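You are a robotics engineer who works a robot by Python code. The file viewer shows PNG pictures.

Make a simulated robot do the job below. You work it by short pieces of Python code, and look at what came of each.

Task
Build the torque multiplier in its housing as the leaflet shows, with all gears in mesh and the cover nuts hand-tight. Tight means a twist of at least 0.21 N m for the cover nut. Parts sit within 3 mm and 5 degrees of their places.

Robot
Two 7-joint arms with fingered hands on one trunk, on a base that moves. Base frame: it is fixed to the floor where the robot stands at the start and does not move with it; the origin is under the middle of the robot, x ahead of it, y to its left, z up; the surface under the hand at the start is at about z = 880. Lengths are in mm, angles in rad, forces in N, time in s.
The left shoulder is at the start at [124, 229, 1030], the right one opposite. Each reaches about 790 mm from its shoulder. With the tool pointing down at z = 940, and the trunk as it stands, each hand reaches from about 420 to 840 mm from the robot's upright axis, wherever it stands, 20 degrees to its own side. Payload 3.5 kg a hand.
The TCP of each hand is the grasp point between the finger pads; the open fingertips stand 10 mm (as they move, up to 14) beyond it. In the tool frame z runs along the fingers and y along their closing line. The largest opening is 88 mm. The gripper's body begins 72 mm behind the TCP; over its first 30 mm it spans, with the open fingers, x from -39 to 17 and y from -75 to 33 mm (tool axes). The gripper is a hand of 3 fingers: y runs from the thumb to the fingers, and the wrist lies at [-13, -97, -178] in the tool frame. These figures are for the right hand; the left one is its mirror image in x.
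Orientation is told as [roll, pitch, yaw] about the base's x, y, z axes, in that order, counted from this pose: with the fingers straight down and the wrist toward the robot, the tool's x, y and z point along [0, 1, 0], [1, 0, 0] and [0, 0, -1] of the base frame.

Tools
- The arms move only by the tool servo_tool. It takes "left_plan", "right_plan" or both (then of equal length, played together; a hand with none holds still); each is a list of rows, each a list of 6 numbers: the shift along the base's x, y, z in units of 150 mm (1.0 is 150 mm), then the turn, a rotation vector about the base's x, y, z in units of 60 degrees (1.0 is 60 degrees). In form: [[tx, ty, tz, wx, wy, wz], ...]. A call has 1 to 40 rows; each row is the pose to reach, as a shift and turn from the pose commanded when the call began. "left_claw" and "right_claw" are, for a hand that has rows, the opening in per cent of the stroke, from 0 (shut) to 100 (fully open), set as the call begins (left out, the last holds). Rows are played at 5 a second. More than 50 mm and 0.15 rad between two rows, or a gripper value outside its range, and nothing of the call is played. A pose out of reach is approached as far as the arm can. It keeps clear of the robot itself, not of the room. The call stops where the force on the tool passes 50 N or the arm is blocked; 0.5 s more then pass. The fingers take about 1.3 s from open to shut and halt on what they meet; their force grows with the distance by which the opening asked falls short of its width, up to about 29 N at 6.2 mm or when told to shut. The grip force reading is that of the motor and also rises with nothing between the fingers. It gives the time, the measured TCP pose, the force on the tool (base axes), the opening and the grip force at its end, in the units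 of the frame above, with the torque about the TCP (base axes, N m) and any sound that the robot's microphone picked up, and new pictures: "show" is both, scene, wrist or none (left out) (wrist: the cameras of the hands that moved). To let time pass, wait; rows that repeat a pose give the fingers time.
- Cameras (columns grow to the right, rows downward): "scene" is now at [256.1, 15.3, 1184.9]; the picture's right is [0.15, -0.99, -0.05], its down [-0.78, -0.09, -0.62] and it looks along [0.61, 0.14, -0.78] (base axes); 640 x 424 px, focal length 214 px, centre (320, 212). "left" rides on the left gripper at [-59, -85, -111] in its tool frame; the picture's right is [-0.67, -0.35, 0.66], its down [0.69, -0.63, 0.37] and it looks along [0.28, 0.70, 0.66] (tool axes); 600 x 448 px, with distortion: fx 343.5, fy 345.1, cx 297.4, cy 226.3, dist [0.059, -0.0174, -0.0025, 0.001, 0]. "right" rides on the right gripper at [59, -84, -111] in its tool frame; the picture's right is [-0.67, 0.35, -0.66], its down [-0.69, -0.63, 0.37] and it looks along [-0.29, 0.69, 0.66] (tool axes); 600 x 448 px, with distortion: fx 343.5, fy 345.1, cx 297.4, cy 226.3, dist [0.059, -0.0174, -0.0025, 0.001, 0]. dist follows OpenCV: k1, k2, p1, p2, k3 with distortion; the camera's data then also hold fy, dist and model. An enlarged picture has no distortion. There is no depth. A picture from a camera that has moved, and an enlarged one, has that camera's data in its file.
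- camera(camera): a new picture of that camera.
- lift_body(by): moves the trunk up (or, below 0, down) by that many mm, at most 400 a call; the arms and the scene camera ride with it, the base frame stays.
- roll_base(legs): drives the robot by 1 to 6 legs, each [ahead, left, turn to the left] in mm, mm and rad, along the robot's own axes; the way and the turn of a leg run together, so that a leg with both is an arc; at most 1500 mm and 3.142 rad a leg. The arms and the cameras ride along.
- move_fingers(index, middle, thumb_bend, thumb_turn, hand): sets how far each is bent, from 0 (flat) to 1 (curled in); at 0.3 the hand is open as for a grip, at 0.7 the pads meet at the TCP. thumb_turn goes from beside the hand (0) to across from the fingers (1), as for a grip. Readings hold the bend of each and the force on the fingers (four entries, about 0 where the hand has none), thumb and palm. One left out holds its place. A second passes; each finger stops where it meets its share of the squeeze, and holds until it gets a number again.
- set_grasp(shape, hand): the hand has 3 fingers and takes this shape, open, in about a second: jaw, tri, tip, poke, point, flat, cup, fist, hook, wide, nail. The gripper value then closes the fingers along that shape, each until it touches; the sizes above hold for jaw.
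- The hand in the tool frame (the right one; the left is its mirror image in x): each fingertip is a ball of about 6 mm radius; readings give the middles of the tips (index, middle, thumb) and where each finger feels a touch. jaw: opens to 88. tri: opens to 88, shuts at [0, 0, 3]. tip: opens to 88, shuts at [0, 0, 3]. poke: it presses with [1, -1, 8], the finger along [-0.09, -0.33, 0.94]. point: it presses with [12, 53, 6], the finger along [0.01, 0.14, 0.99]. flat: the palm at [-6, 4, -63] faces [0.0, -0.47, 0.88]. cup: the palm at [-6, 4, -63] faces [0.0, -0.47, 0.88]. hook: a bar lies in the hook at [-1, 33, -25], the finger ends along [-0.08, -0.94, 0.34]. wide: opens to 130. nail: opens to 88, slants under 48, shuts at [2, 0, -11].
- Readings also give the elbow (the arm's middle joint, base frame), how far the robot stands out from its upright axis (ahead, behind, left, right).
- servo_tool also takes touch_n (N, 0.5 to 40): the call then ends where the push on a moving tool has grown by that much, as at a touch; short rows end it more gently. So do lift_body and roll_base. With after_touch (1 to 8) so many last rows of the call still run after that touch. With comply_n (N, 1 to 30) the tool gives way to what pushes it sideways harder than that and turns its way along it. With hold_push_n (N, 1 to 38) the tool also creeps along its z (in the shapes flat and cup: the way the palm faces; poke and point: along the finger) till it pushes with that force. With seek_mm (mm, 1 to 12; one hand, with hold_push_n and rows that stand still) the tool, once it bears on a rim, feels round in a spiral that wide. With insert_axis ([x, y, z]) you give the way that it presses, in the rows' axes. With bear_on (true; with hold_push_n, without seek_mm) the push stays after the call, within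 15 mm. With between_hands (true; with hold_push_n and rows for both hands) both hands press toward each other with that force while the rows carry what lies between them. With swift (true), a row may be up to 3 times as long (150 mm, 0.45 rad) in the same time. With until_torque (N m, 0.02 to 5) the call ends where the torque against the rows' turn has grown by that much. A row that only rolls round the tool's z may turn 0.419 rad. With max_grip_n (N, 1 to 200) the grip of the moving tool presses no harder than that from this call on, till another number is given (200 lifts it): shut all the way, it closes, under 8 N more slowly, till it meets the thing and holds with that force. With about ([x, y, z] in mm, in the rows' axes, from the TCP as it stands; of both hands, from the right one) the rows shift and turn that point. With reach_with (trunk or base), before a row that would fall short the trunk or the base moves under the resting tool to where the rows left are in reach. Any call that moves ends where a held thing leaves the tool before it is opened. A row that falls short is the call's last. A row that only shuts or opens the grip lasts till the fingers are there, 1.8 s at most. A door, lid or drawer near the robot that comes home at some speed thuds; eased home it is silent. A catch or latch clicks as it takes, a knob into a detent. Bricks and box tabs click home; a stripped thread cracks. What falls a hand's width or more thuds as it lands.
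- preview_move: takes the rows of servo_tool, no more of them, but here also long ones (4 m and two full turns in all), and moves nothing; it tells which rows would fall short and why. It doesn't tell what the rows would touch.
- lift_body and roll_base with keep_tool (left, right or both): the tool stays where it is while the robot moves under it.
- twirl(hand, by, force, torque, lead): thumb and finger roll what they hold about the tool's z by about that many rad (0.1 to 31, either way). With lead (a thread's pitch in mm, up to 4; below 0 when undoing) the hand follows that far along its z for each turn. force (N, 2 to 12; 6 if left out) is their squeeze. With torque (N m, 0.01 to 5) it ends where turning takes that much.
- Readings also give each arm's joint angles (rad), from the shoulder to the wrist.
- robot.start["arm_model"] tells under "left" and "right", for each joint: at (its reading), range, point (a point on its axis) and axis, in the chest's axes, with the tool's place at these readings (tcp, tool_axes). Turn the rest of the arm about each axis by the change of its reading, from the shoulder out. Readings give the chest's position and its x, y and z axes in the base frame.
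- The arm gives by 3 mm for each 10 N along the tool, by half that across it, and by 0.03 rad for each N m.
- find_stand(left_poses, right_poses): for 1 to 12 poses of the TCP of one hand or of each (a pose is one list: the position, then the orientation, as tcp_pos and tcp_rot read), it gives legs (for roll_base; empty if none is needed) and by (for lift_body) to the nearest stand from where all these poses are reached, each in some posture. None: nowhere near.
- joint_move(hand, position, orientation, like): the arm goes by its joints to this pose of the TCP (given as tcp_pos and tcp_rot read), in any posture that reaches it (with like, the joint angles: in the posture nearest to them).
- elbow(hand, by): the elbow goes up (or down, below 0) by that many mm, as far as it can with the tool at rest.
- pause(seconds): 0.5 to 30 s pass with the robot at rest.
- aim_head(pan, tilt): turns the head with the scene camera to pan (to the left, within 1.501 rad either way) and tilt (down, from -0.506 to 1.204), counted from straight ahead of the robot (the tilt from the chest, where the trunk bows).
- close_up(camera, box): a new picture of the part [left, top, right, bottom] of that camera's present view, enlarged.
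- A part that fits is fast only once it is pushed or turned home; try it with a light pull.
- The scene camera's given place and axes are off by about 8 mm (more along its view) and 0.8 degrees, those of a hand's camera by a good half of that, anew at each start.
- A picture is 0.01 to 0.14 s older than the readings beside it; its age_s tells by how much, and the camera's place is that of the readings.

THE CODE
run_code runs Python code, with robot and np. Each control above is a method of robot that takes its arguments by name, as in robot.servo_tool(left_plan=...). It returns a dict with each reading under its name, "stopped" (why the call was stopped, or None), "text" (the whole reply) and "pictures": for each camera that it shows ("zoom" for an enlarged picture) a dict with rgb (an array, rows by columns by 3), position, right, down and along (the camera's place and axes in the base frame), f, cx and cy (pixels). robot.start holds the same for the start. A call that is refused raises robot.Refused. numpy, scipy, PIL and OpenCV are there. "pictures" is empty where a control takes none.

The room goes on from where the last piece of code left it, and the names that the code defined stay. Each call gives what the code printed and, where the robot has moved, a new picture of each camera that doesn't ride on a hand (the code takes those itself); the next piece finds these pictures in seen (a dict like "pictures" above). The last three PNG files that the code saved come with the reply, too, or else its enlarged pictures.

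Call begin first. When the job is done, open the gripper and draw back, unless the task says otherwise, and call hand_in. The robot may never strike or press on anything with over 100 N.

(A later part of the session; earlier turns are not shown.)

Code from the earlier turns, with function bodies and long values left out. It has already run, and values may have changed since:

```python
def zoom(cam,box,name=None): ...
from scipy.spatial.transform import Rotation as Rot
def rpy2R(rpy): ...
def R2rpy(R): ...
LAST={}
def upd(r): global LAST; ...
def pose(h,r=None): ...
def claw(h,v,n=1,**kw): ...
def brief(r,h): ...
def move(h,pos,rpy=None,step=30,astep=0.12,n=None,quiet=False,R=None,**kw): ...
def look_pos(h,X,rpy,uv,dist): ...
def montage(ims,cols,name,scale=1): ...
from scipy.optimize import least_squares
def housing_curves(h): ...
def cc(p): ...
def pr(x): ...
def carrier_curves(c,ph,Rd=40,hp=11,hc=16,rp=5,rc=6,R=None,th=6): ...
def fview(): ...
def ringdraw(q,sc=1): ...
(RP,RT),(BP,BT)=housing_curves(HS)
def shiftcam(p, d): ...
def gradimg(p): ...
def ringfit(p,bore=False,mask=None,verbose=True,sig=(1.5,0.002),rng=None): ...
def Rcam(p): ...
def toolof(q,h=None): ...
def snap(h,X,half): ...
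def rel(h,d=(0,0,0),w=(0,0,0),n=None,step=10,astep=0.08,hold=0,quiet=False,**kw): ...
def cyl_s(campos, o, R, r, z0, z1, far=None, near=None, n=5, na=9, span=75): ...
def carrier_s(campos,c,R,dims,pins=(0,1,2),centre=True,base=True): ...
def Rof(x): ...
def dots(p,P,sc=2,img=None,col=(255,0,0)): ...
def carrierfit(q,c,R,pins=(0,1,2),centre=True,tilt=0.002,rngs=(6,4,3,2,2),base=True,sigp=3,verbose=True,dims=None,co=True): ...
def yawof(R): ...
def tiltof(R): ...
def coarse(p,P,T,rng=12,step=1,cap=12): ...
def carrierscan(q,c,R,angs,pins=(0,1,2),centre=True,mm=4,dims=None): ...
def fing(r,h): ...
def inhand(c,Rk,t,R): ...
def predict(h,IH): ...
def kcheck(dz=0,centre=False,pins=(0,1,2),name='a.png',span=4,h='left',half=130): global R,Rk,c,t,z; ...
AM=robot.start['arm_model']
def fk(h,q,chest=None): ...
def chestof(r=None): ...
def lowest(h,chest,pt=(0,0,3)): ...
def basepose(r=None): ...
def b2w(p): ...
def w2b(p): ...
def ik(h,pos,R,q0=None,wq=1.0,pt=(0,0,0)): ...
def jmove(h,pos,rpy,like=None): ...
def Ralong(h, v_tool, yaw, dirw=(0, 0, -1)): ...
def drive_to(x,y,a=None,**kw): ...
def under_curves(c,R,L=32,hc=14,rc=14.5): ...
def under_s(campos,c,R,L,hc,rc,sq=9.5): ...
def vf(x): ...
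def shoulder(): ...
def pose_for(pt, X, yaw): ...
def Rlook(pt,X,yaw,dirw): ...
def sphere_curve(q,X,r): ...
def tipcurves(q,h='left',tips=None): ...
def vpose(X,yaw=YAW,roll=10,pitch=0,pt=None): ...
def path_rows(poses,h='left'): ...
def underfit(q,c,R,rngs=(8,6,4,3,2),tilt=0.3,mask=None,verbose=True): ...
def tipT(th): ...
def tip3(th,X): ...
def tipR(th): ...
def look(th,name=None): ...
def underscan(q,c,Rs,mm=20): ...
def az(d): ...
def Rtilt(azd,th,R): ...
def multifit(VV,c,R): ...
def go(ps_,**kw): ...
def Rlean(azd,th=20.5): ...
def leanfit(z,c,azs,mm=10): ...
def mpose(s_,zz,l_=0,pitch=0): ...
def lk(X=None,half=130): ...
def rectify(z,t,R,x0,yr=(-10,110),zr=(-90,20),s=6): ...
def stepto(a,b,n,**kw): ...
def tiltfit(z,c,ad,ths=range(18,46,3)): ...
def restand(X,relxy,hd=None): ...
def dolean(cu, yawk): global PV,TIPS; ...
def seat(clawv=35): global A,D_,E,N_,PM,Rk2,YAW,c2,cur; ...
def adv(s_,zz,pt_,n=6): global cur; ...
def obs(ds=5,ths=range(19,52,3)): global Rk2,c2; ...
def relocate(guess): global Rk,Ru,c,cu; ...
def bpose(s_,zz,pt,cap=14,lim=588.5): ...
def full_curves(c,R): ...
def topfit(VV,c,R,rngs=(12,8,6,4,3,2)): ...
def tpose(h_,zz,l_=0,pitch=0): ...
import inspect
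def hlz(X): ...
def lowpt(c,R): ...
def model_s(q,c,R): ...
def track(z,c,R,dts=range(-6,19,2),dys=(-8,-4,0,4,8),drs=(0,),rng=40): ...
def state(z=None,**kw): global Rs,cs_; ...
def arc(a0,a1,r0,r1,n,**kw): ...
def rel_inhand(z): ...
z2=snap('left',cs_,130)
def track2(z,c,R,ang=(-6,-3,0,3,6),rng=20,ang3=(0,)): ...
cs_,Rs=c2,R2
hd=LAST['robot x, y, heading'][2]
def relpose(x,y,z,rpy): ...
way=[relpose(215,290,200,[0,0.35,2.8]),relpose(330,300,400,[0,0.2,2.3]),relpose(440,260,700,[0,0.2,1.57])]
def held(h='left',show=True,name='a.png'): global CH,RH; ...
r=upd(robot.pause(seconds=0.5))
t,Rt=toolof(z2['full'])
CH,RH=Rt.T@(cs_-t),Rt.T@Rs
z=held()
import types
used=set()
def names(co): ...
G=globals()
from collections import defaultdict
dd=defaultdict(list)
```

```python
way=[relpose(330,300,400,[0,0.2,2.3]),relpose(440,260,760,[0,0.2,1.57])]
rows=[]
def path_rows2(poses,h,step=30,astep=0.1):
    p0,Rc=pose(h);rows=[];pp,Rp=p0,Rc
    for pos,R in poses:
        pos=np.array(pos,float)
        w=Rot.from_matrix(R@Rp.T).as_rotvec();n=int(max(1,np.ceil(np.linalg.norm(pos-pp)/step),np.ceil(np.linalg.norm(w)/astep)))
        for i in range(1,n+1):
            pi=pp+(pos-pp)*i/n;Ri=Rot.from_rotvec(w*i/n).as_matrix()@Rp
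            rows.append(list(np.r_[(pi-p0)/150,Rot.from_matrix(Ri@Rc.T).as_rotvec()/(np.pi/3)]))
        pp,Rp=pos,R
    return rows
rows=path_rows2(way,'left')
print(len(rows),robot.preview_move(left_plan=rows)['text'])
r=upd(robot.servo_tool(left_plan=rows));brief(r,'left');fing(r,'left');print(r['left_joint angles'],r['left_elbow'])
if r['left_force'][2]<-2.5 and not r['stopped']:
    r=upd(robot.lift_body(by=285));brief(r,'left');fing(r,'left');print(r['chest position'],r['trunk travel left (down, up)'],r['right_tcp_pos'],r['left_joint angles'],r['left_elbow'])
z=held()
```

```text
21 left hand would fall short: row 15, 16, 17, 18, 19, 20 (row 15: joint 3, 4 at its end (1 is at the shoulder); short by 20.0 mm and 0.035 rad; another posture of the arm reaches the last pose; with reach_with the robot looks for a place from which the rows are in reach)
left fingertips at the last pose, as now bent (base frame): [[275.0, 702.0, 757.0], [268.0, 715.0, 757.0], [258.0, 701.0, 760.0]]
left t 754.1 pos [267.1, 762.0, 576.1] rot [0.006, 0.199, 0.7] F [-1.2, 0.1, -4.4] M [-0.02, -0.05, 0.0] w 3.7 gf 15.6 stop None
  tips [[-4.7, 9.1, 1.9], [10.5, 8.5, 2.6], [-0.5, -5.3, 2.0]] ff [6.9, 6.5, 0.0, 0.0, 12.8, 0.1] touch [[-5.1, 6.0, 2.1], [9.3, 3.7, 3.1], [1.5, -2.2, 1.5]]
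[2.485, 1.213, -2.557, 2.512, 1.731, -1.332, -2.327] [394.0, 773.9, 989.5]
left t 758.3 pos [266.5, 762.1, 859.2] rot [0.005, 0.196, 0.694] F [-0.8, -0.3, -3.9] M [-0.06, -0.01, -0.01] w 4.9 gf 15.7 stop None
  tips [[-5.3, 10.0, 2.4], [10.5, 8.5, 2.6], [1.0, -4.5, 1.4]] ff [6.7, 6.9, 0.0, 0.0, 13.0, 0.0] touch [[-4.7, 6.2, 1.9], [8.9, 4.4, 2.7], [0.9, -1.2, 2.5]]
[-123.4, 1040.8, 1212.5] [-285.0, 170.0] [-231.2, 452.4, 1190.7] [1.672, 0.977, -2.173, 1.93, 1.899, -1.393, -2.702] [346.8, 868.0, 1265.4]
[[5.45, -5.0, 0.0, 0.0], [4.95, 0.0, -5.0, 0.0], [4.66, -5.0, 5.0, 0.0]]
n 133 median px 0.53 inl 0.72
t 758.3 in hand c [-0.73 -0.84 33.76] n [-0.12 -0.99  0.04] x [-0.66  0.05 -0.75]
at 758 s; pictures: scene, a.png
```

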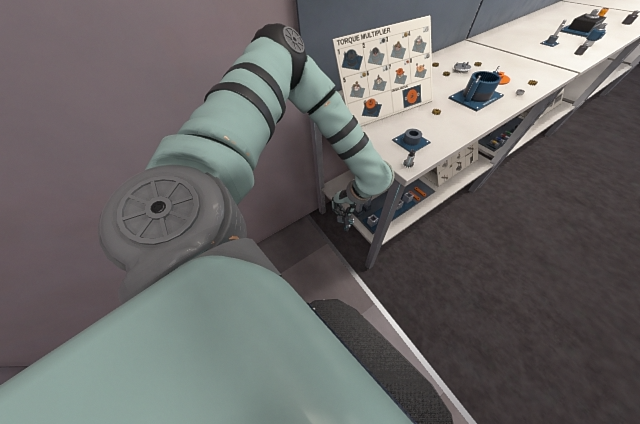

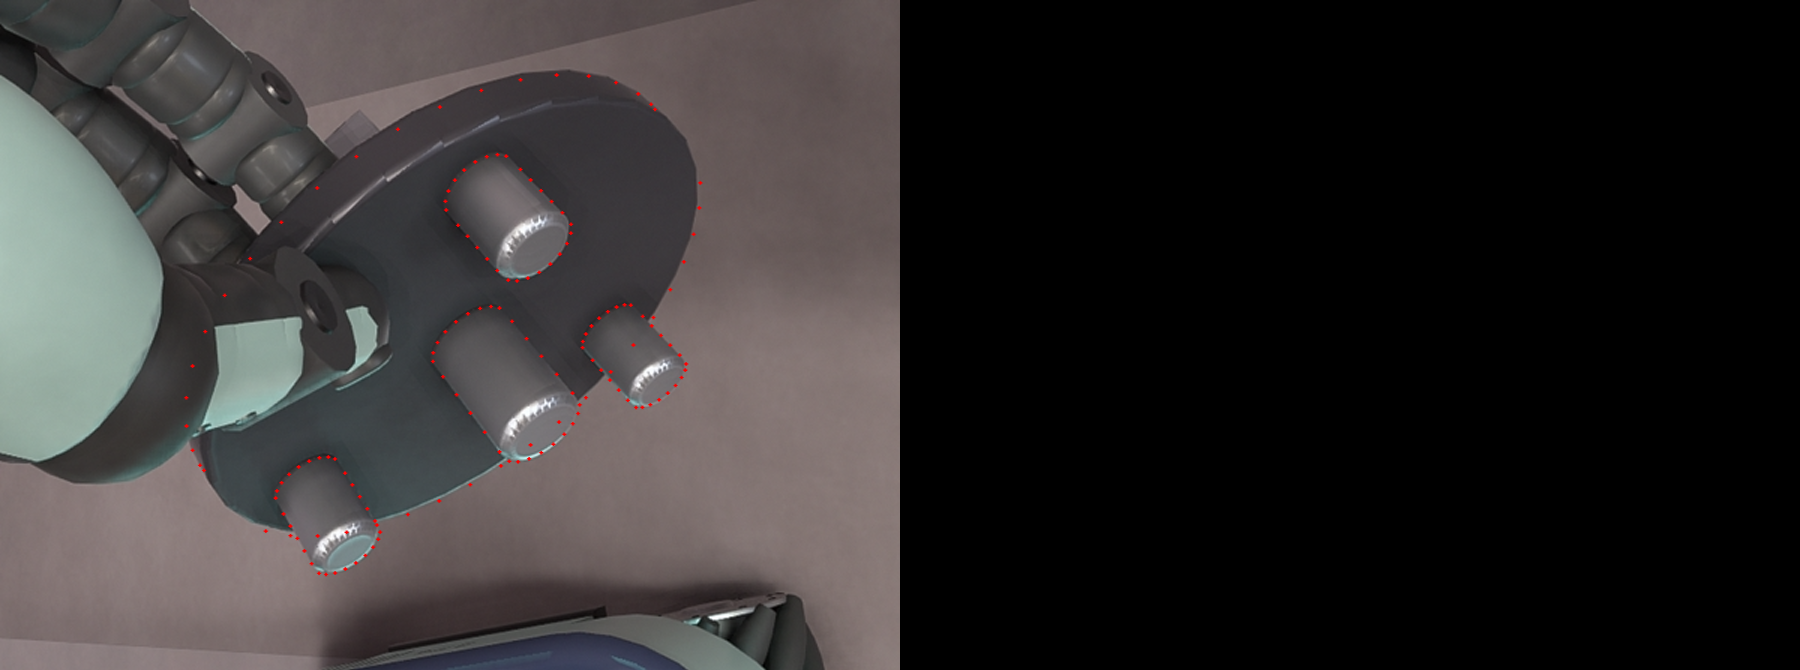

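```python
print(w2b(pose('left')[0]),np.array(AM['left']['range']).tolist())
for tg in [(480,230,1010,1.57),(450,220,1010,1.57),(520,230,1010,1.57),(480,230,1010,1.2),(480,300,1010,1.57)]:
    rows=path_rows2([relpose(*tg[:3],[0,0.2,tg[3]]),relpose(440,215,952,[0,0.2,1.57]),relpose(440,250,932,[0,0.82,1.57])],'left')
    print(tg,len(rows),robot.preview_move(left_plan=rows)['text'].split('\n')[0])
```

```text
[381.93 281.69 859.2 ] [[-1.15192, 2.96706], [-0.40143, 2.56563], [-2.56563, 2.56563], [0.03491, 2.51327], [-2.86234, 2.86234], [-2.86234, 2.86234], [-3.00197, 3.00197]]
(480, 230, 1010, 1.57) 17 every row is in reach
(450, 220, 1010, 1.57) 15 every row is in reach
(520, 230, 1010, 1.57) 19 every row is in reach
(480, 230, 1010, 1.2) 19 every row is in reach
(480, 300, 1010, 1.57) 18 every row is in reach
at 758 s; pictures: scene
```

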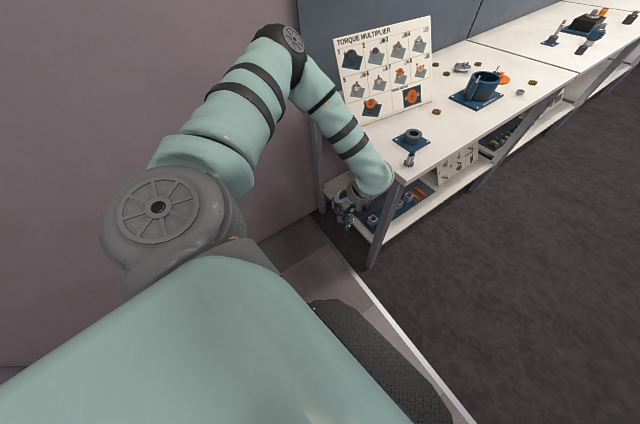

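```python
pos,R=relpose(450,220,1000,[0,0.17,1.57])
r=move('left',pos,R=R,step=25,astep=0.08)
o,Rb=basepose();a0=LAST['robot x, y, heading'][2]
d=(np.array([-200,0,0.])-o)@Rb
if r['left_force'][2]<-2.5 and not r['stopped'] and r['left_tcp_pos'][2]>990:
    r=upd(robot.roll_base(legs=[[float(d[0]),float(d[1]),0],[0,0,float(-a0)],[200,0,0]]));brief(r,'left');fing(r,'left');print(r['robot x, y, heading'],r['text'][-300:])
z=held()
```

```text
left t 760.6 pos [230.3, 678.1, 1000.6] rot [0.002, 0.175, 0.318] F [0.1, -0.5, -5.1] M [0.0, -0.03, 0.01] w 4.9 gf 15.4 stop None
left t 770.9 pos [461.5, 221.4, 998.0] rot [0.004, 0.176, 1.577] F [0.1, -0.4, -4.7] M [-0.03, 0.0, 0.01] w 4.9 gf 15.7 stop None
  tips [[-4.2, 10.8, 2.0], [10.5, 8.5, 2.6], [-0.2, -6.0, 2.4]] ff [7.0, 6.1, 0.0, 0.0, 12.5, 0.0] touch [[-5.1, 5.9, 2.3], [9.6, 3.6, 4.2], [1.2, -1.7, 2.5]]
[5.4, -6.1, 0.006]  -487.6, 1308.3]
trunk travel left (down, up): [-287.0, 168.0]
robot x, y, heading: [5.4, -6.1, 0.006]
stands out: [568.0, 264.0, 446.0, 558.0]
chest position: [9.8, -0.9, 1210.9]
chest axes: [[0.9967, 0.0048, -0.0813], [-0.0048, 1.0, 0.0003], [0.0813, 0.0001, 0.9967]]
head pan, tilt: [0.798, 0.902]
[[6.81, 0.0, 0.0, 0.0], [5.42, 0.0, 5.0, 0.0], [5.21, 0.0, -5.0, 0.0]]
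n 131 median px 0.33 inl 0.77
t 770.9 in hand c [-0.97 -0.9  34.3 ] n [-0.14 -0.99  0.02] x [-0.67  0.08 -0.74]
at 771 s; pictures: scene, a.png
```

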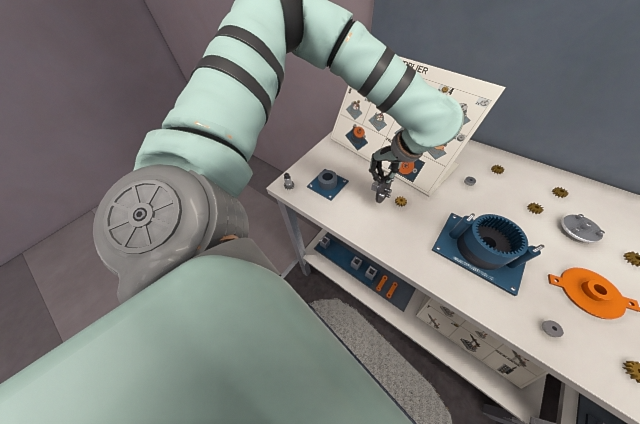

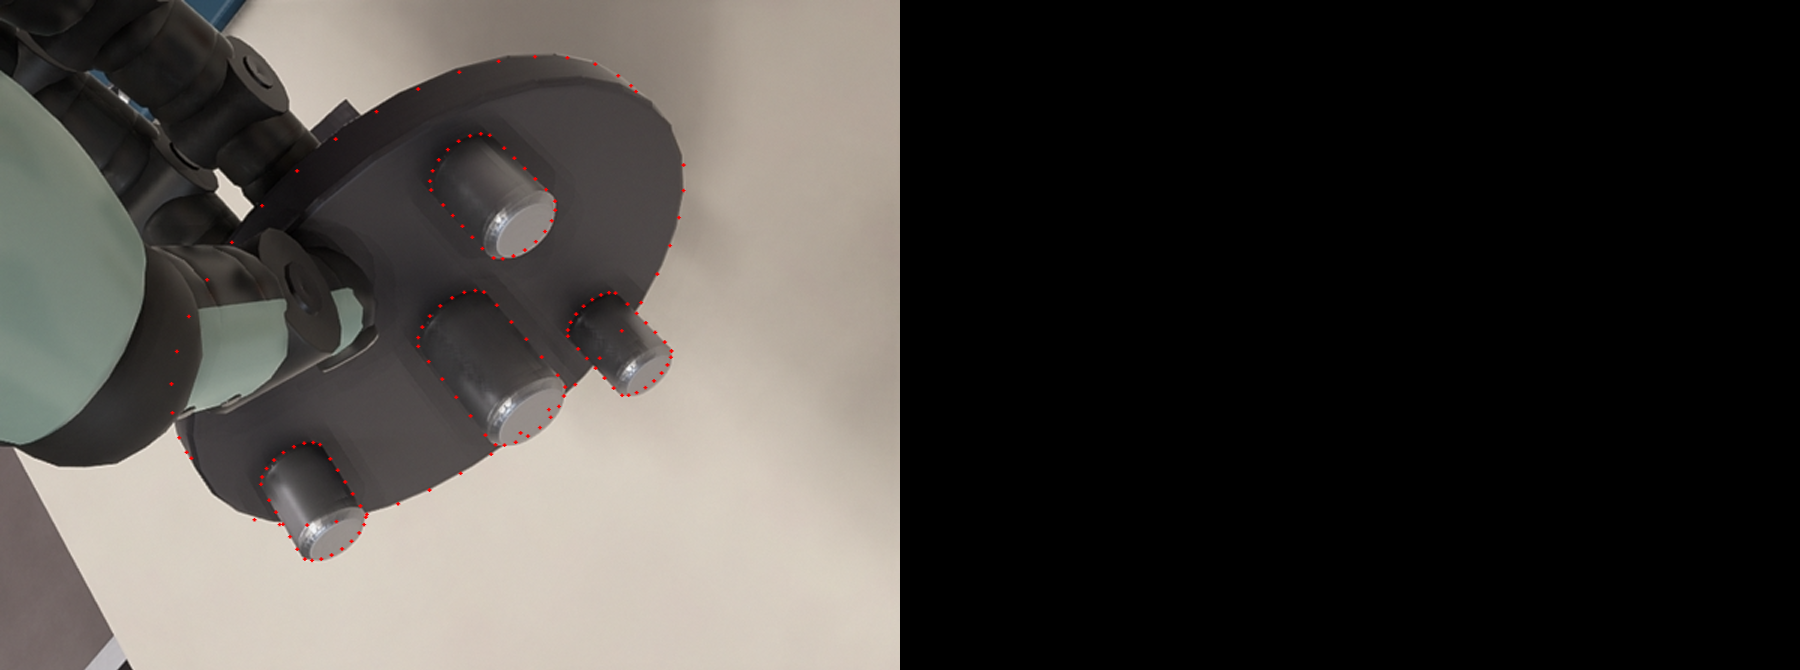

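```python
t,Rt=pose('left');cw,Rw=t+Rt@CH,Rt@RH
lp,u=lowpt(cw,Rw);n=Rw[:,2];print('low',lp,'tilt',np.degrees(np.arccos(n[2])),'az',np.degrees(np.arctan2(-n[1],-n[0])))
PIV=np.array([440,205,880.])
r=rel('left',PIV+[0,0,6]-lp,step=15)
r=rel('left',[0,0,-10],n=8,touch_n=2.0)
t,Rt=pose('left');cw,Rw=t+Rt@CH,Rt@RH
lp,u=lowpt(cw,Rw);n=Rw[:,2];print('low',lp,'tilt',np.degrees(np.arccos(n[2])),'az',np.degrees(np.arctan2(-n[1],-n[0])))
```

```text
low [462.41 214.26 923.94] tilt 81.10502795859664 az 98.61530723234364
left t 772.7 pos [437.7, 214.3, 963.6] rot [0.0, 0.174, 1.575] F [0.0, 0.2, -5.1] M [0.03, -0.02, 0.0] w 5.1 gf 16.3 stop None
left t 775.1 pos [437.3, 215.1, 953.4] rot [0.002, 0.174, 1.573] F [0.5, -0.6, -4.6] M [-0.04, -0.02, -0.04] w 5.1 gf 16.1 stop stopped in row 8 (left hand): the force on the tool changed by as much as was asked; the commanded pose now lies on the row's line, as far along as the tool got
low [438.24 208.09 879.33] tilt 81.2022196881873 az 98.38613313084669
at 775 s; pictures: scene
```

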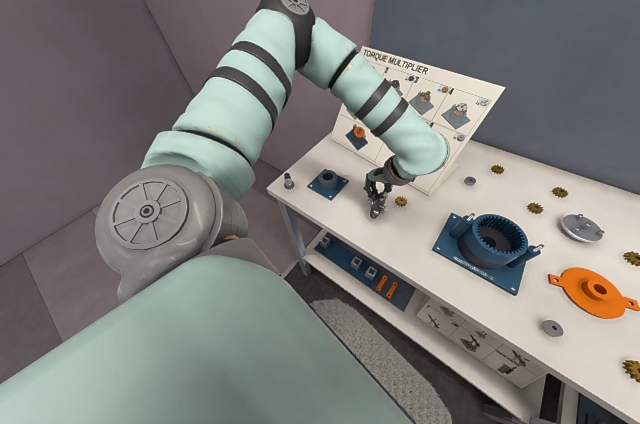

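```python
E=az(98.4);Lv=np.cross([0,0,1],E)
Q=Rot.from_rotvec([0,0,np.radians(-8)]).as_matrix()@Rot.from_rotvec(Lv*np.radians(35)).as_matrix()
w=Rot.from_matrix(Q).as_rotvec()
r=rel('left',[0,0,-0.7],w,n=12,about=[float(a) for a in (lp-t)])
fing(r,'left')
z=held()
t,Rt=toolof(z['full']);cw,Rw=t+Rt@CH,Rt@RH
lp,u=lowpt(cw,Rw);n=Rw[:,2];print('low',lp,'tilt',np.degrees(np.arccos(n[2])),'az',np.degrees(np.arctan2(-n[1],-n[0])))
```

```text
left t 777.7 pos [438.0, 254.5, 937.5] rot [-0.097, 0.733, 1.407] F [-0.4, 1.3, -1.4] M [0.01, 0.01, 0.01] w 5.2 gf 16.1 stop None
['left hand out of reach, approached as far as the arm can: row 12 (row 12: joint 6, 7 at its end (1 is at the shoulder); short by 4.0 mm and 0.052 rad)']
  tips [[-4.5, 9.1, 1.9], [10.5, 8.5, 2.6], [1.1, -4.7, 2.3]] ff [7.1, 6.5, 0.0, 0.0, 12.2, 0.1] touch [[-5.2, 6.2, 2.4], [9.0, 4.1, 2.8], [0.3, -2.4, 2.2]]
[[7.28, 0.0, 0.0, 0.0], [5.44, 0.0, 5.0, 0.0], [5.31, -5.0, 5.0, 0.0]]
n 134 median px 0.27 inl 0.84
t 777.7 in hand c [-0.91 -1.33 34.04] n [-0.13 -0.99  0.  ] x [-0.66  0.09 -0.74]
low [438.82 207.22 880.16] tilt 48.1031115739005 az 90.99217978891542
at 778 s; pictures: scene, a.png
```

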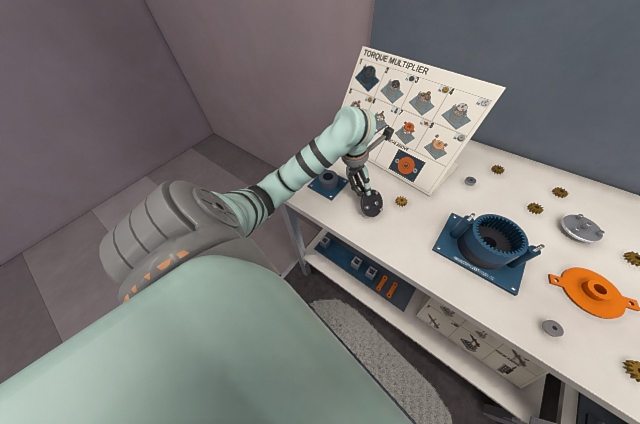

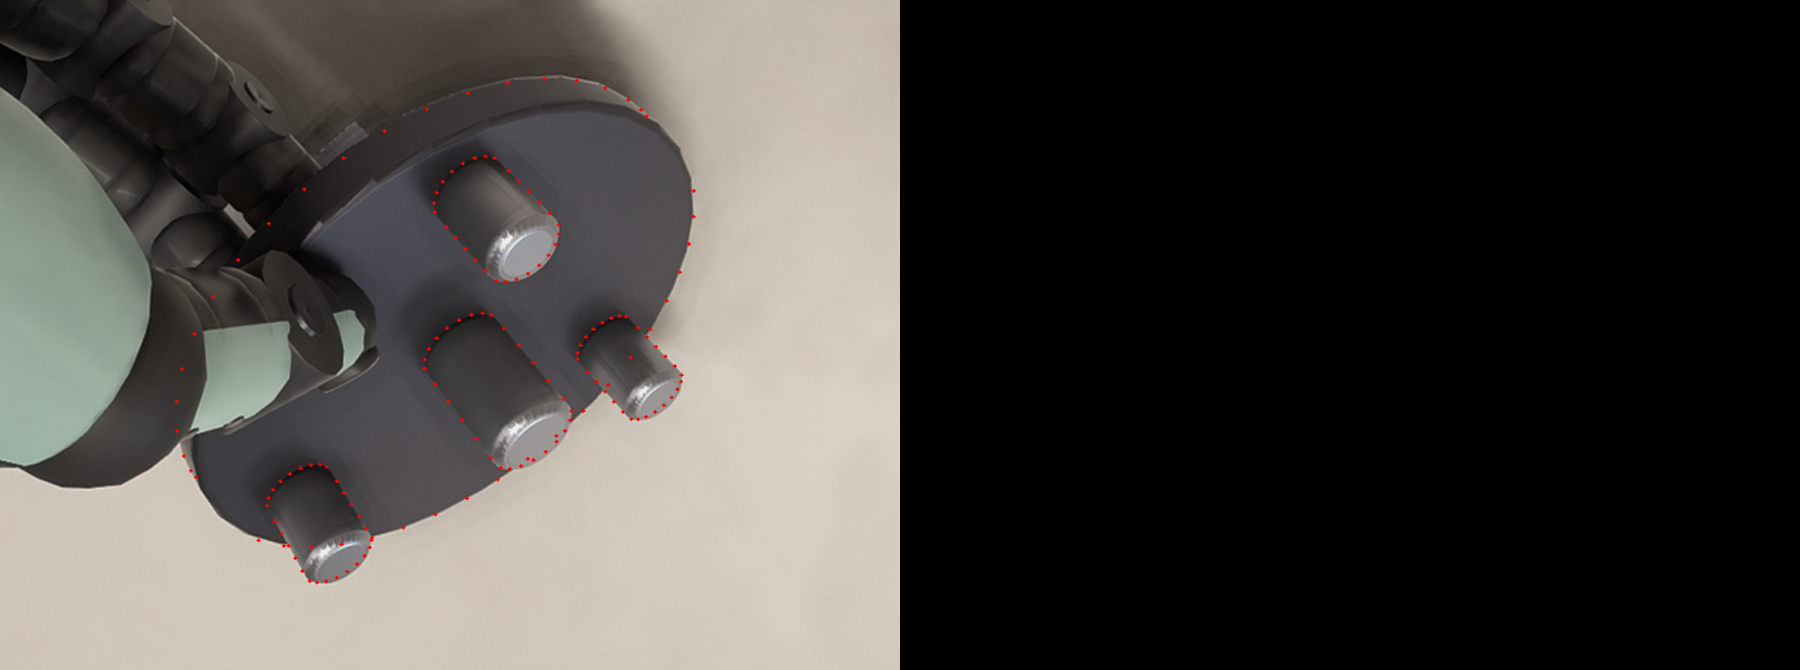

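```python
for v in (10,16,22,30,42):
    r=claw('left',v,n=2)
brief(r,'left');fing(r,'left');print(r['left_joint angles'],r['left_elbow'])
t,Rt=pose('left')
print(robot.preview_move(left_plan=path_rows2([(t-25*Rt[:,2],Rt),(t-25*Rt[:,2]+[0,0,60],rpy2R([0,0.3,1.2]))],'left'))['text'])
z=snap('left',cw,130)
cs_,Rs=track(z,cw,Rw,dts=range(-8,1,2),dys=(-12,-8,-4,0,4,8,12),drs=(-12,-6,0,6,12),rng=30)
lp,u=lowpt(cs_,Rs);n=Rs[:,2];print('c',cs_,'low',lp,'tilt',np.degrees(np.arccos(n[2])),'az',np.degrees(np.arctan2(-n[1],-n[0])))
```

```text
left t 782.1 pos [437.3, 253.6, 938.3] rot [-0.095, 0.728, 1.405] F [0.6, -0.6, 0.0] M [0.02, -0.03, 0.02] w 35.2 gf 0.0 stop None
  tips [[-4.8, 24.1, 2.5], [10.5, 24.2, 2.8], [-0.6, -25.5, 2.5]] ff [0.0, 0.1, 0.0, 0.1, 0.1, 0.0] touch None
[0.454, 0.634, -0.098, 1.955, 2.121, -2.824, -3.026] [184.1, 404.6, 994.0]
every row is in reach
left fingertips at the last pose, as now bent (base frame): [[450.0, 288.0, 1006.0], [436.0, 293.0, 1006.0], [429.0, 246.0, 1021.0]]
[[4.23, -4.0, -8.0, 6.0], [4.19, 0.0, 0.0, 6.0], [4.14, -8.0, 0.0, 0.0]]
n 77 median px 0.66 inl 0.61
c [435.45 228.74 911.96] low [433.04 203.4  880.52] tilt 42.47534532403475 az 84.56456081780892
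at 782 s; pictures: scene, a.png
```

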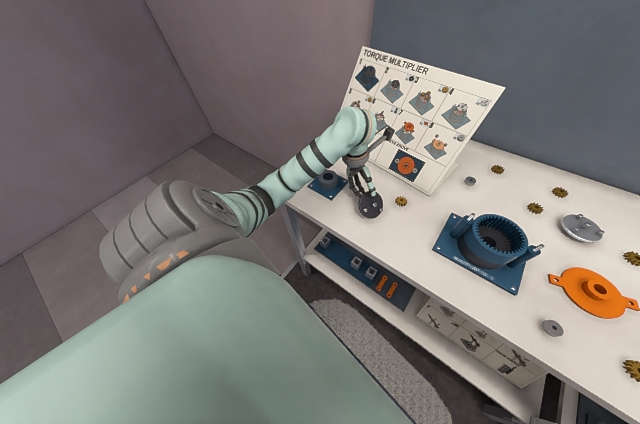

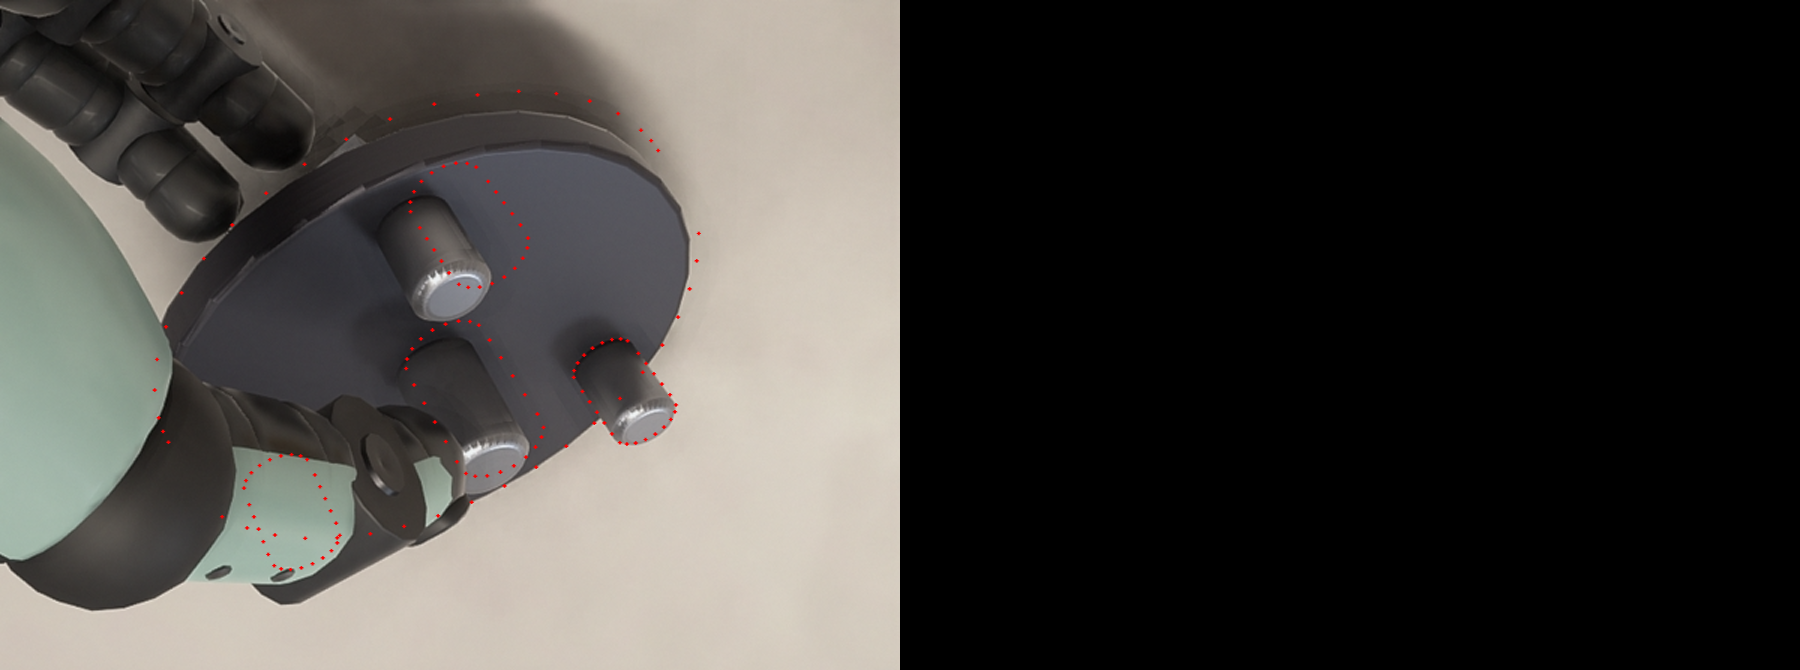

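```python
t,Rt=pose('left')
r=upd(robot.servo_tool(left_plan=path_rows2([(t-28*Rt[:,2],Rt),(t-28*Rt[:,2]+[0,0,90],rpy2R([0,0.3,1.2]))],'left',step=15)));brief(r,'left');print(r['left_joint angles'],r['left_elbow'])
print(robot.start['left_joint angles'],robot.start['left_tcp_pos'],robot.start['left_tcp_rot'],robot.start['right_joint angles'],robot.start['chest position'])
print(r['right_joint angles'],r['right_tcp_pos'],r['right_tcp_rot'],r['right_elbow'])
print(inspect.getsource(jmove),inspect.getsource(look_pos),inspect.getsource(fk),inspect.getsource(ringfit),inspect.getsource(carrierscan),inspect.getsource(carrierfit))
r=upd(robot.aim_head(pan=0.1,tilt=0.75))
```

```text
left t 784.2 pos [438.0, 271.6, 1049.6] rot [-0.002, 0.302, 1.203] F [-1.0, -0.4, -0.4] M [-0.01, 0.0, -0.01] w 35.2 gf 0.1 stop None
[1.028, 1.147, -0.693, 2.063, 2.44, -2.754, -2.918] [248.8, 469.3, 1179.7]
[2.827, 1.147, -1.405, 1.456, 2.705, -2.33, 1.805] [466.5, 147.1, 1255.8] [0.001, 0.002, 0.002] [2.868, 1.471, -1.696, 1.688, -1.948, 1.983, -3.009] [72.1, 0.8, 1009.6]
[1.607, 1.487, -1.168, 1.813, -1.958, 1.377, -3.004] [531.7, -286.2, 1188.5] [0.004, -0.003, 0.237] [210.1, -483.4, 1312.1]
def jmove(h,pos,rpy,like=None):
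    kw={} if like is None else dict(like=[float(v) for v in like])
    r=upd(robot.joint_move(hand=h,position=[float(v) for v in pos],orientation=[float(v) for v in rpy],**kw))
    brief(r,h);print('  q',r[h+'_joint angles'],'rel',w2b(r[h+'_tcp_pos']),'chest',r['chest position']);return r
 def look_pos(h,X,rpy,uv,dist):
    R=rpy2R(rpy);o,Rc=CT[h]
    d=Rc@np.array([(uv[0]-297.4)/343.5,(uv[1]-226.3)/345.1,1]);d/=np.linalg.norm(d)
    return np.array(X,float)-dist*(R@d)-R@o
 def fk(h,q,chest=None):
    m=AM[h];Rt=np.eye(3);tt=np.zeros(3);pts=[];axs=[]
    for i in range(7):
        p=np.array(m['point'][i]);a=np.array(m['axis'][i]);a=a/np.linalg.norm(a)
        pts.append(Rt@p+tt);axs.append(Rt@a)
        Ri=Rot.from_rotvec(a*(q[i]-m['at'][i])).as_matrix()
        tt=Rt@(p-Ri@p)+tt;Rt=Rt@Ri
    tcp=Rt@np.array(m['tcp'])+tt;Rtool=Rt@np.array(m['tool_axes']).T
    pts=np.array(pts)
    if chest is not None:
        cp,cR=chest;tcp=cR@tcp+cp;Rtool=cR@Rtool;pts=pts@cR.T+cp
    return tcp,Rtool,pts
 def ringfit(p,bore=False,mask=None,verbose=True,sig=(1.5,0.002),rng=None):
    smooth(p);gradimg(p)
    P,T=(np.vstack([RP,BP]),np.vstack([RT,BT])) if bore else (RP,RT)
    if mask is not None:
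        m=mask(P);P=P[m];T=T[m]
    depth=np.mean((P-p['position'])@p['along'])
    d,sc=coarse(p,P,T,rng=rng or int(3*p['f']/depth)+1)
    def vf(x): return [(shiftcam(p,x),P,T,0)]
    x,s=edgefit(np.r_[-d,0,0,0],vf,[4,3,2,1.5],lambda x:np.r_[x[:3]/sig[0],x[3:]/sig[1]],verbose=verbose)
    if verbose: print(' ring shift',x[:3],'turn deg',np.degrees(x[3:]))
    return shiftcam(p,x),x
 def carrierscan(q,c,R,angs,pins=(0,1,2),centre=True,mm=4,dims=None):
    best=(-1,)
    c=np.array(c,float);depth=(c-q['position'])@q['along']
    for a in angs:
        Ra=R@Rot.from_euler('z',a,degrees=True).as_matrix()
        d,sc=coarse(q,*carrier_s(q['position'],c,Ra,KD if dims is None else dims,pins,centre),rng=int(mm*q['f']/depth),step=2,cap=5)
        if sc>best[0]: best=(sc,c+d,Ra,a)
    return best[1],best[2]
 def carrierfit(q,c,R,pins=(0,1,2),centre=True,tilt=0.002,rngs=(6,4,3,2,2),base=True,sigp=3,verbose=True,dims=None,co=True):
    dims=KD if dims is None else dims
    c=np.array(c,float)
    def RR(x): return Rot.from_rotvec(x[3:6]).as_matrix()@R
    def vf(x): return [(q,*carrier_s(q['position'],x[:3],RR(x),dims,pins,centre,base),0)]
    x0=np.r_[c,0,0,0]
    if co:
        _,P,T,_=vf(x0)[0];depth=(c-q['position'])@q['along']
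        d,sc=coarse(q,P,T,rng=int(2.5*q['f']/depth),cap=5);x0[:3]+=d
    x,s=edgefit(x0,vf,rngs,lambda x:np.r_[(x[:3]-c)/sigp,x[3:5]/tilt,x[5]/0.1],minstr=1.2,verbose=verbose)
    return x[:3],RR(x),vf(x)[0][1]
at 786 s; pictures: scene
```

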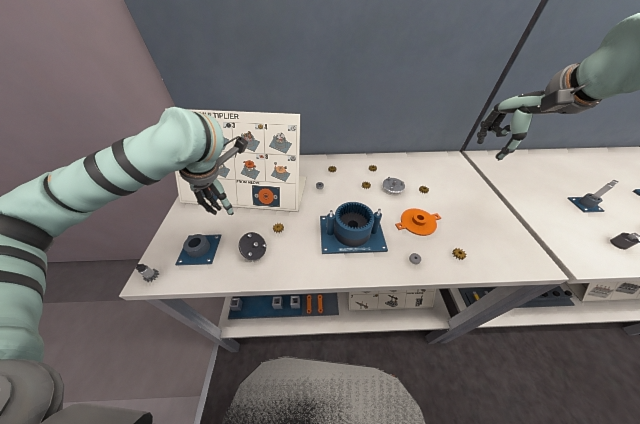

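```python
z=snap('left',cs_,90)
cs_,Rs=track(z,cs_,Rs,dts=(-2,0,2),dys=(-16,-12,-8,-4,0,4,8),drs=(-18,-12,-6,0,6,12,18),rng=30)
lp,u=lowpt(cs_,Rs);n=Rs[:,2];print('c',cs_,'low',lp,'tilt',np.degrees(np.arccos(n[2])),'az',np.degrees(np.arctan2(-n[1],-n[0])),Rs)
def margin(h,q):
    B=np.array(AM[h]['range']);return np.minimum(q-B[:,0],B[:,1]-q)
def findpost(h,poses,N=40,seed=0,top=5):
    rs=np.random.RandomState(seed);B=np.array(AM[h]['range']);out=[];ch=chestof()
    for k in range(N):
        q=np.array(LAST[h+'_joint angles']) if k==0 else rs.uniform(B[:,0]+.3,B[:,1]-.3)
        qs=[];ok=True
        for j,(pos,R) in enumerate(poses):
            if j==0: q,_,_=ik(h,pos,R,q,wq=0.05)
            q1,e1,e2=ik(h,pos,R,q,wq=0.5)
            if e1>1 or e2>0.01 or (j and abs(q1-q).max()>1.3): ok=False;break
            q=q1;qs.append(q)
        if ok:
            m=min(margin(h,q).min() for q in qs);el=[fk(h,q,ch)[2][3] for q in qs]
            out.append((m,qs,el,k))
    out.sort(key=lambda a:-a[0])
    for m,qs,el,k in out[:top]: print(k,'margin %.2f'%m,np.round(qs[0],2),'->',np.round(qs[-1],2),'elbow',np.round(el[0]),np.round(el[-1]))
    return out
```

```text
[[7.35, 0.0, 0.0, 6.0], [7.0, -2.0, 0.0, 6.0], [6.46, 2.0, -4.0, 12.0]]
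n 148 median px 0.26 inl 0.89
c [432.67 228.87 912.15] low [428.97 204.14 880.36] tilt 43.28603155090976 az 81.48761393198178 [[ 0.59 -0.8  -0.1 ]
 [ 0.55  0.49 -0.68]
 [ 0.59  0.34  0.73]]
at 786 s; pictures: a.png
```

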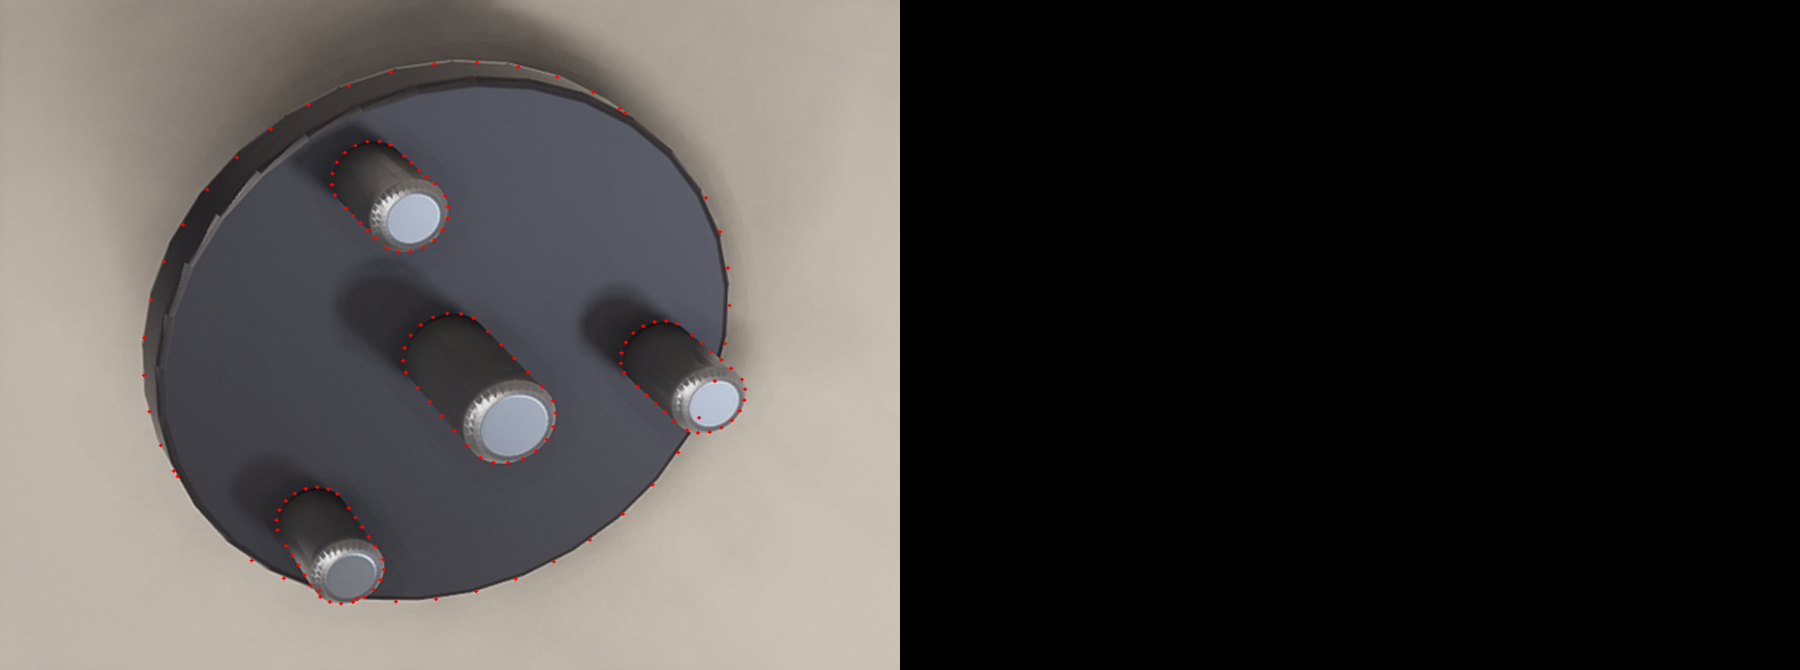

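```python
n=Rs[:,2].copy();ty=np.cross(-n,[0,0,1.]);ty/=np.linalg.norm(ty);tz=-n;tx=np.cross(ty,tz);RG=np.stack([tx,ty,tz],1)
PG=cs_-4.5*n+1*tx
print(PG,R2rpy(RG))
HCx=np.array([525.6,-45.8,966.3])
def rp(*a): return rpy2R(list(a))
for offaz in (210,30):
    PP=HCx+26*az(offaz)+[0,0,1.5]
    poses=[(PG+70*n,RG),(PG,RG),(PG+[0,0,30],RG),(PG+[0,0,30],rp(0,0,0)),(PG+[20,-60,100],rp(0,0,0.3)),(PP+[0,0,45],rp(0,0,0.52)),(PP,rp(0,0,0.52))]
    o_=findpost('right',poses,N=30)
```

```text
[433.24 232.64 909.56] [ 0.76 -0.   -0.15]
16 margin 0.05 [ 0.94  0.12 -1.11  1.76  0.54 -1.55  2.43] -> [ 0.8   0.48 -0.59  1.88  1.18 -1.81  1.03] elbow [ 288. -209. 1018.] [ 277. -332. 1024.]
2 margin 0.04 [ 1.44  0.25 -1.54  1.77  0.71 -1.4   2.96] -> [ 1.21  0.83 -1.16  1.9   1.24 -1.32  1.26] elbow [ 356. -206. 1149.] [ 319. -385. 1155.]
4 margin 0.02 [ 0.84  0.06 -1.02  1.75  0.48 -1.56  2.3 ] -> [ 0.76  0.4  -0.51  1.88  1.15 -1.89  0.98] elbow [ 266. -201.  995.] [ 267. -313. 1006.]
25 margin 0.02 [ 0.45 -0.27 -0.71  1.73  0.21 -1.49  1.72] -> [ 0.76  0.4  -0.51  1.88  1.15 -1.89  0.98] elbow [ 157. -131.  946.] [ 267. -313. 1006.]
6 margin 0.02 [ 0.35 -0.38 -0.65  1.73  0.12 -1.44  1.55] -> [ 0.76  0.4  -0.51  1.88  1.15 -1.89  0.98] elbow [ 127. -106.  948.] [ 267. -313. 1006.]
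16 margin 0.05 [ 0.94  0.12 -1.11  1.76  0.54 -1.55  2.43] -> [ 0.93  0.41 -0.62  1.65  1.14 -1.69  0.94] elbow [ 288. -209. 1018.] [ 302. -302. 1044.]
2 margin 0.04 [ 1.44  0.25 -1.54  1.77  0.71 -1.4   2.96] -> [ 1.26  0.69 -1.15  1.66  1.27 -1.27  1.13] elbow [ 356. -206. 1149.] [ 337. -346. 1151.]
4 margin 0.02 [ 0.84  0.06 -1.02  1.75  0.48 -1.56  2.3 ] -> [ 0.88  0.34 -0.54  1.64  1.1  -1.75  0.89] elbow [ 266. -201.  995.] [ 295. -287. 1029.]
25 margin 0.02 [ 0.45 -0.27 -0.71  1.73  0.21 -1.49  1.72] -> [ 0.88  0.34 -0.54  1.64  1.1  -1.75  0.89] elbow [ 157. -131.  946.] [ 295. -287. 1029.]
6 margin 0.02 [ 0.35 -0.38 -0.65  1.73  0.12 -1.44  1.55] -> [ 0.88  0.34 -0.54  1.64  1.1  -1.75  0.89] elbow [ 127. -106.  948.] [ 295. -287. 1029.]
at 786 s; pictures: none, as the robot has not moved
```

```python
def ikm(h,pos,R,q0,wq=0.3,ch=None,soft=0.6):
    B=np.array(AM[h]['range']);ch=ch or chestof();q0=np.array(q0)
    def f(q):
        t,Rt,pts=fk(h,q,ch)
        m=np.minimum(q-B[:,0],B[:,1]-q)
        return np.r_[t-pos,200*Rot.from_matrix(Rt@R.T).as_rotvec(),wq*(q-q0),2.0*np.maximum(0,soft-m),0.01*max(0,1040-pts[3][2])]
    s=least_squares(f,np.clip(q0,B[:,0]+.03,B[:,1]-.03),bounds=(B[:,0]+.02,B[:,1]-.02),max_nfev=60)
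    return s.x,np.linalg.norm(s.fun[:3]),np.linalg.norm(s.fun[3:6])/200
def findpost(h,poses,N=16,seed=0,top=4,ch=None):
    rs=np.random.RandomState(seed);B=np.array(AM[h]['range']);out=[];ch=ch or chestof();firsts=[]
    for k in range(N):
        q=np.array(LAST[h+'_joint angles']) if k==0 else rs.uniform(B[:,0]+.3,B[:,1]-.3)
        q,e1,e2=ikm(h,*poses[0],q,wq=0.02,ch=ch)
        if e1>1 or e2>0.01 or any(abs(q-a).max()<0.25 for a in firsts): continue
        firsts.append(q);qs=[q];ok=True
        for pos,R in poses[1:]:
            q1,e1,e2=ikm(h,pos,R,q,wq=0.3,ch=ch)
            if e1>1 or e2>0.01 or abs(q1-q).max()>1.4: ok=False;break
            q=q1;qs.append(q)
        if ok:
            m=[margin(h,q).min() for q in qs];el=[fk(h,q,ch)[2][3] for q in qs]
            out.append((min(m),qs,el,k,m))
    out.sort(key=lambda a:-a[0])
    for m,qs,el,k,ms in out[:top]: print(k,'margin',np.round(ms,2),np.round(qs[0],2),'->',np.round(qs[-1],2),'elbow',np.round(el[0]),np.round(el[-1]))
    return out
PP=HCx+26*az(210)+[0,0,1.5]
poses=[(PG+70*n,RG),(PG,RG),(PG+[0,0,30],RG),(PG+[0,-40,40],rp(0.4,0,0)),(PG+[0,-100,110],rp(0,0,0.3)),(PP+[0,0,45],rp(0,0,0.52)),(PP,rp(0,0,0.52))]
oR=findpost('right',poses,N=24)
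print()
oL=findpost('left',[(np.array([430,380,1120.]),rp(0,0,0)),(np.array([480,100,1080.]),rp(0,0,-0.5)),(PP+[0,0,12],rp(0,0,-0.5)),(HCx+[0,0,-27],rp(0,0,-0.5)),(HCx+[0,0,-27],rp(0,0,-1.2))],N=24)
```

```text
2 margin [0.52 0.4  0.41 0.53 0.67 0.59 0.61] [ 0.99  0.14 -1.15  1.76  0.56 -1.54  2.48] -> [ 1.22  0.83 -1.17  1.9   1.24 -1.31  1.26] elbow [ 298. -212. 1029.] [ 319. -385. 1156.]

18 margin [0.4  0.46 0.8  0.8  0.8 ] [ 0.18  1.97 -0.02  2.11  1.84 -1.05  0.99] -> [ 1.13  0.4  -0.91  1.37  1.54 -1.27  0.15] elbow [  75.  515. 1326.] [ 331.  278. 1090.]
6 margin [0.39 0.46 0.8  0.8  0.8 ] [ 0.3   1.56  0.12  2.12  1.82 -1.59  1.12] -> [ 1.13  0.4  -0.91  1.37  1.54 -1.28  0.15] elbow [  99.  537. 1214.] [ 331.  278. 1089.]
4 margin [0.39 0.46 0.76 0.77 0.75] [ 0.38  1.3   0.2   2.13  1.85 -1.95  1.21] -> [ 1.07  0.34 -0.8   1.37  1.49 -1.38  0.14] elbow [ 128.  524. 1146.] [ 323.  268. 1071.]
5 margin [0.27 0.44 0.58 0.57 0.13] [ 2.11  1.93 -1.97  2.18 -2.01  1.11 -2.73] -> [ 2.05  0.29 -2.44  1.37 -2.4  -0.32 -1.49] elbow [  77.  521. 1316.] [ 344.  176. 1321.]
at 786 s; pictures: none, as the robot has not moved
```

```python
r=move('left',[390,380,1170],rpy=[0,0.2,1.0])
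q,_,_=ikm('left',np.array([400,400,1170.]),rp(0,0,0),oL[1][1][0]);print(q)
r=jmove('left',[400,400,1170],[0,0,0],q)
q,_,_=ikm('right',np.array([480,-200,1170.]),rp(0,0,0),oR[0][1][4]);print(q)
r=jmove('right',[480,-200,1170],[0,0,0],q)
r=upd(robot.set_grasp(shape='jaw',hand='right'));print(r['right_fingertips'],r['right_gripper_width'])
```

```text
left t 786.7 pos [415.6, 319.4, 1101.8] rot [0.003, 0.255, 1.112] F [0.0, -0.2, -0.4] M [0.0, 0.01, -0.04] w 35.2 gf 0.1 stop None
['left hand out of reach, approached as far as the arm can: row 3 (row 3: joint 6, 7 at its end (1 is at the shoulder); short by 10.0 mm and 0.017 rad)']
[ 0.03  1.64  0.51  2.09  2.02 -1.66  1.07]
left t 790.6 pos [400.2, 400.6, 1170.6] rot [0.002, -0.002, 0.002] F [-0.6, 0.2, -0.5] M [-0.02, 0.01, 0.0] w 35.2 gf 0.2 stop None
  q [0.0, 1.628, 0.545, 2.101, 2.019, -1.665, 1.07] rel [ 397.43  404.32 1170.6 ] chest [5.4, -0.6, 1210.7]
[ 1.42  1.26 -0.85  2.09  1.88 -1.9   1.75]
right t 795.4 pos [480.0, -200.3, 1170.5] rot [-0.003, -0.001, -0.002] F [0.2, 0.3, -0.8] M [0.01, 0.03, 0.0] w 44.0 gf 0.0 stop None
  q [1.461, 1.281, -0.904, 2.11, 1.868, -1.861, 1.749] rel [ 473.63 -197.05 1170.5 ] chest [4.1, -0.4, 1211.9]
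[[4.8, 48.9, 2.9], [-8.4, 45.0, 4.1], [0.2, -50.6, 0.9]] 85.8
at 796 s; pictures: scene
```

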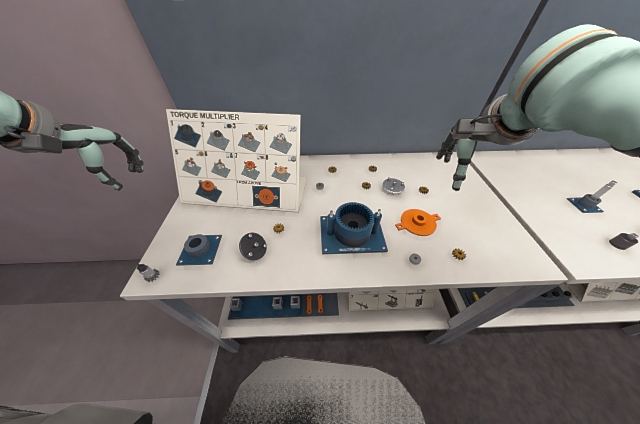

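```python
pos=look_pos('right',HCx,[0,0,0],(400,250),210);print(pos)
r=move('right',pos,rpy=[0,0,0],right_claw=100);print(r['right_joint angles'],r['right_fingertips'])
z=snap('right',HCx,130)
q,x=ringfit(z,rng=30)
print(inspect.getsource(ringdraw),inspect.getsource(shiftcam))
zl=zoom('scene',[160,100,310,215])
montage([dots(q,RP,1.0),zl['rgb'],z['full']['rgb']],2,'a.png')
```

```text
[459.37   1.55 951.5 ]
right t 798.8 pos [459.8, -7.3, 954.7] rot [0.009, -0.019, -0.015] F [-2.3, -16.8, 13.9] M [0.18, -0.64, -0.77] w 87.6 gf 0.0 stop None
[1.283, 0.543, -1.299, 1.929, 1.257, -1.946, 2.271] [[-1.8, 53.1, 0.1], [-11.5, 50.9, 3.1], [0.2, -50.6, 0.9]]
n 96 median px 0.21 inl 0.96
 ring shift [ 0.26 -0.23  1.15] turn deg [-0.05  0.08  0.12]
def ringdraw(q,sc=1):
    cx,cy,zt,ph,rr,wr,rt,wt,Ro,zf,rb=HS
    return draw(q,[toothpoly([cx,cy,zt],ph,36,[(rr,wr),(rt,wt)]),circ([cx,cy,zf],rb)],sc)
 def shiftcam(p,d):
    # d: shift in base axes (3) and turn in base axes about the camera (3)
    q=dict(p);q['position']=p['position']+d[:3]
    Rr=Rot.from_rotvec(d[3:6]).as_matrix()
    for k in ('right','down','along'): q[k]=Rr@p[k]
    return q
at 799 s; pictures: scene, a.png
```

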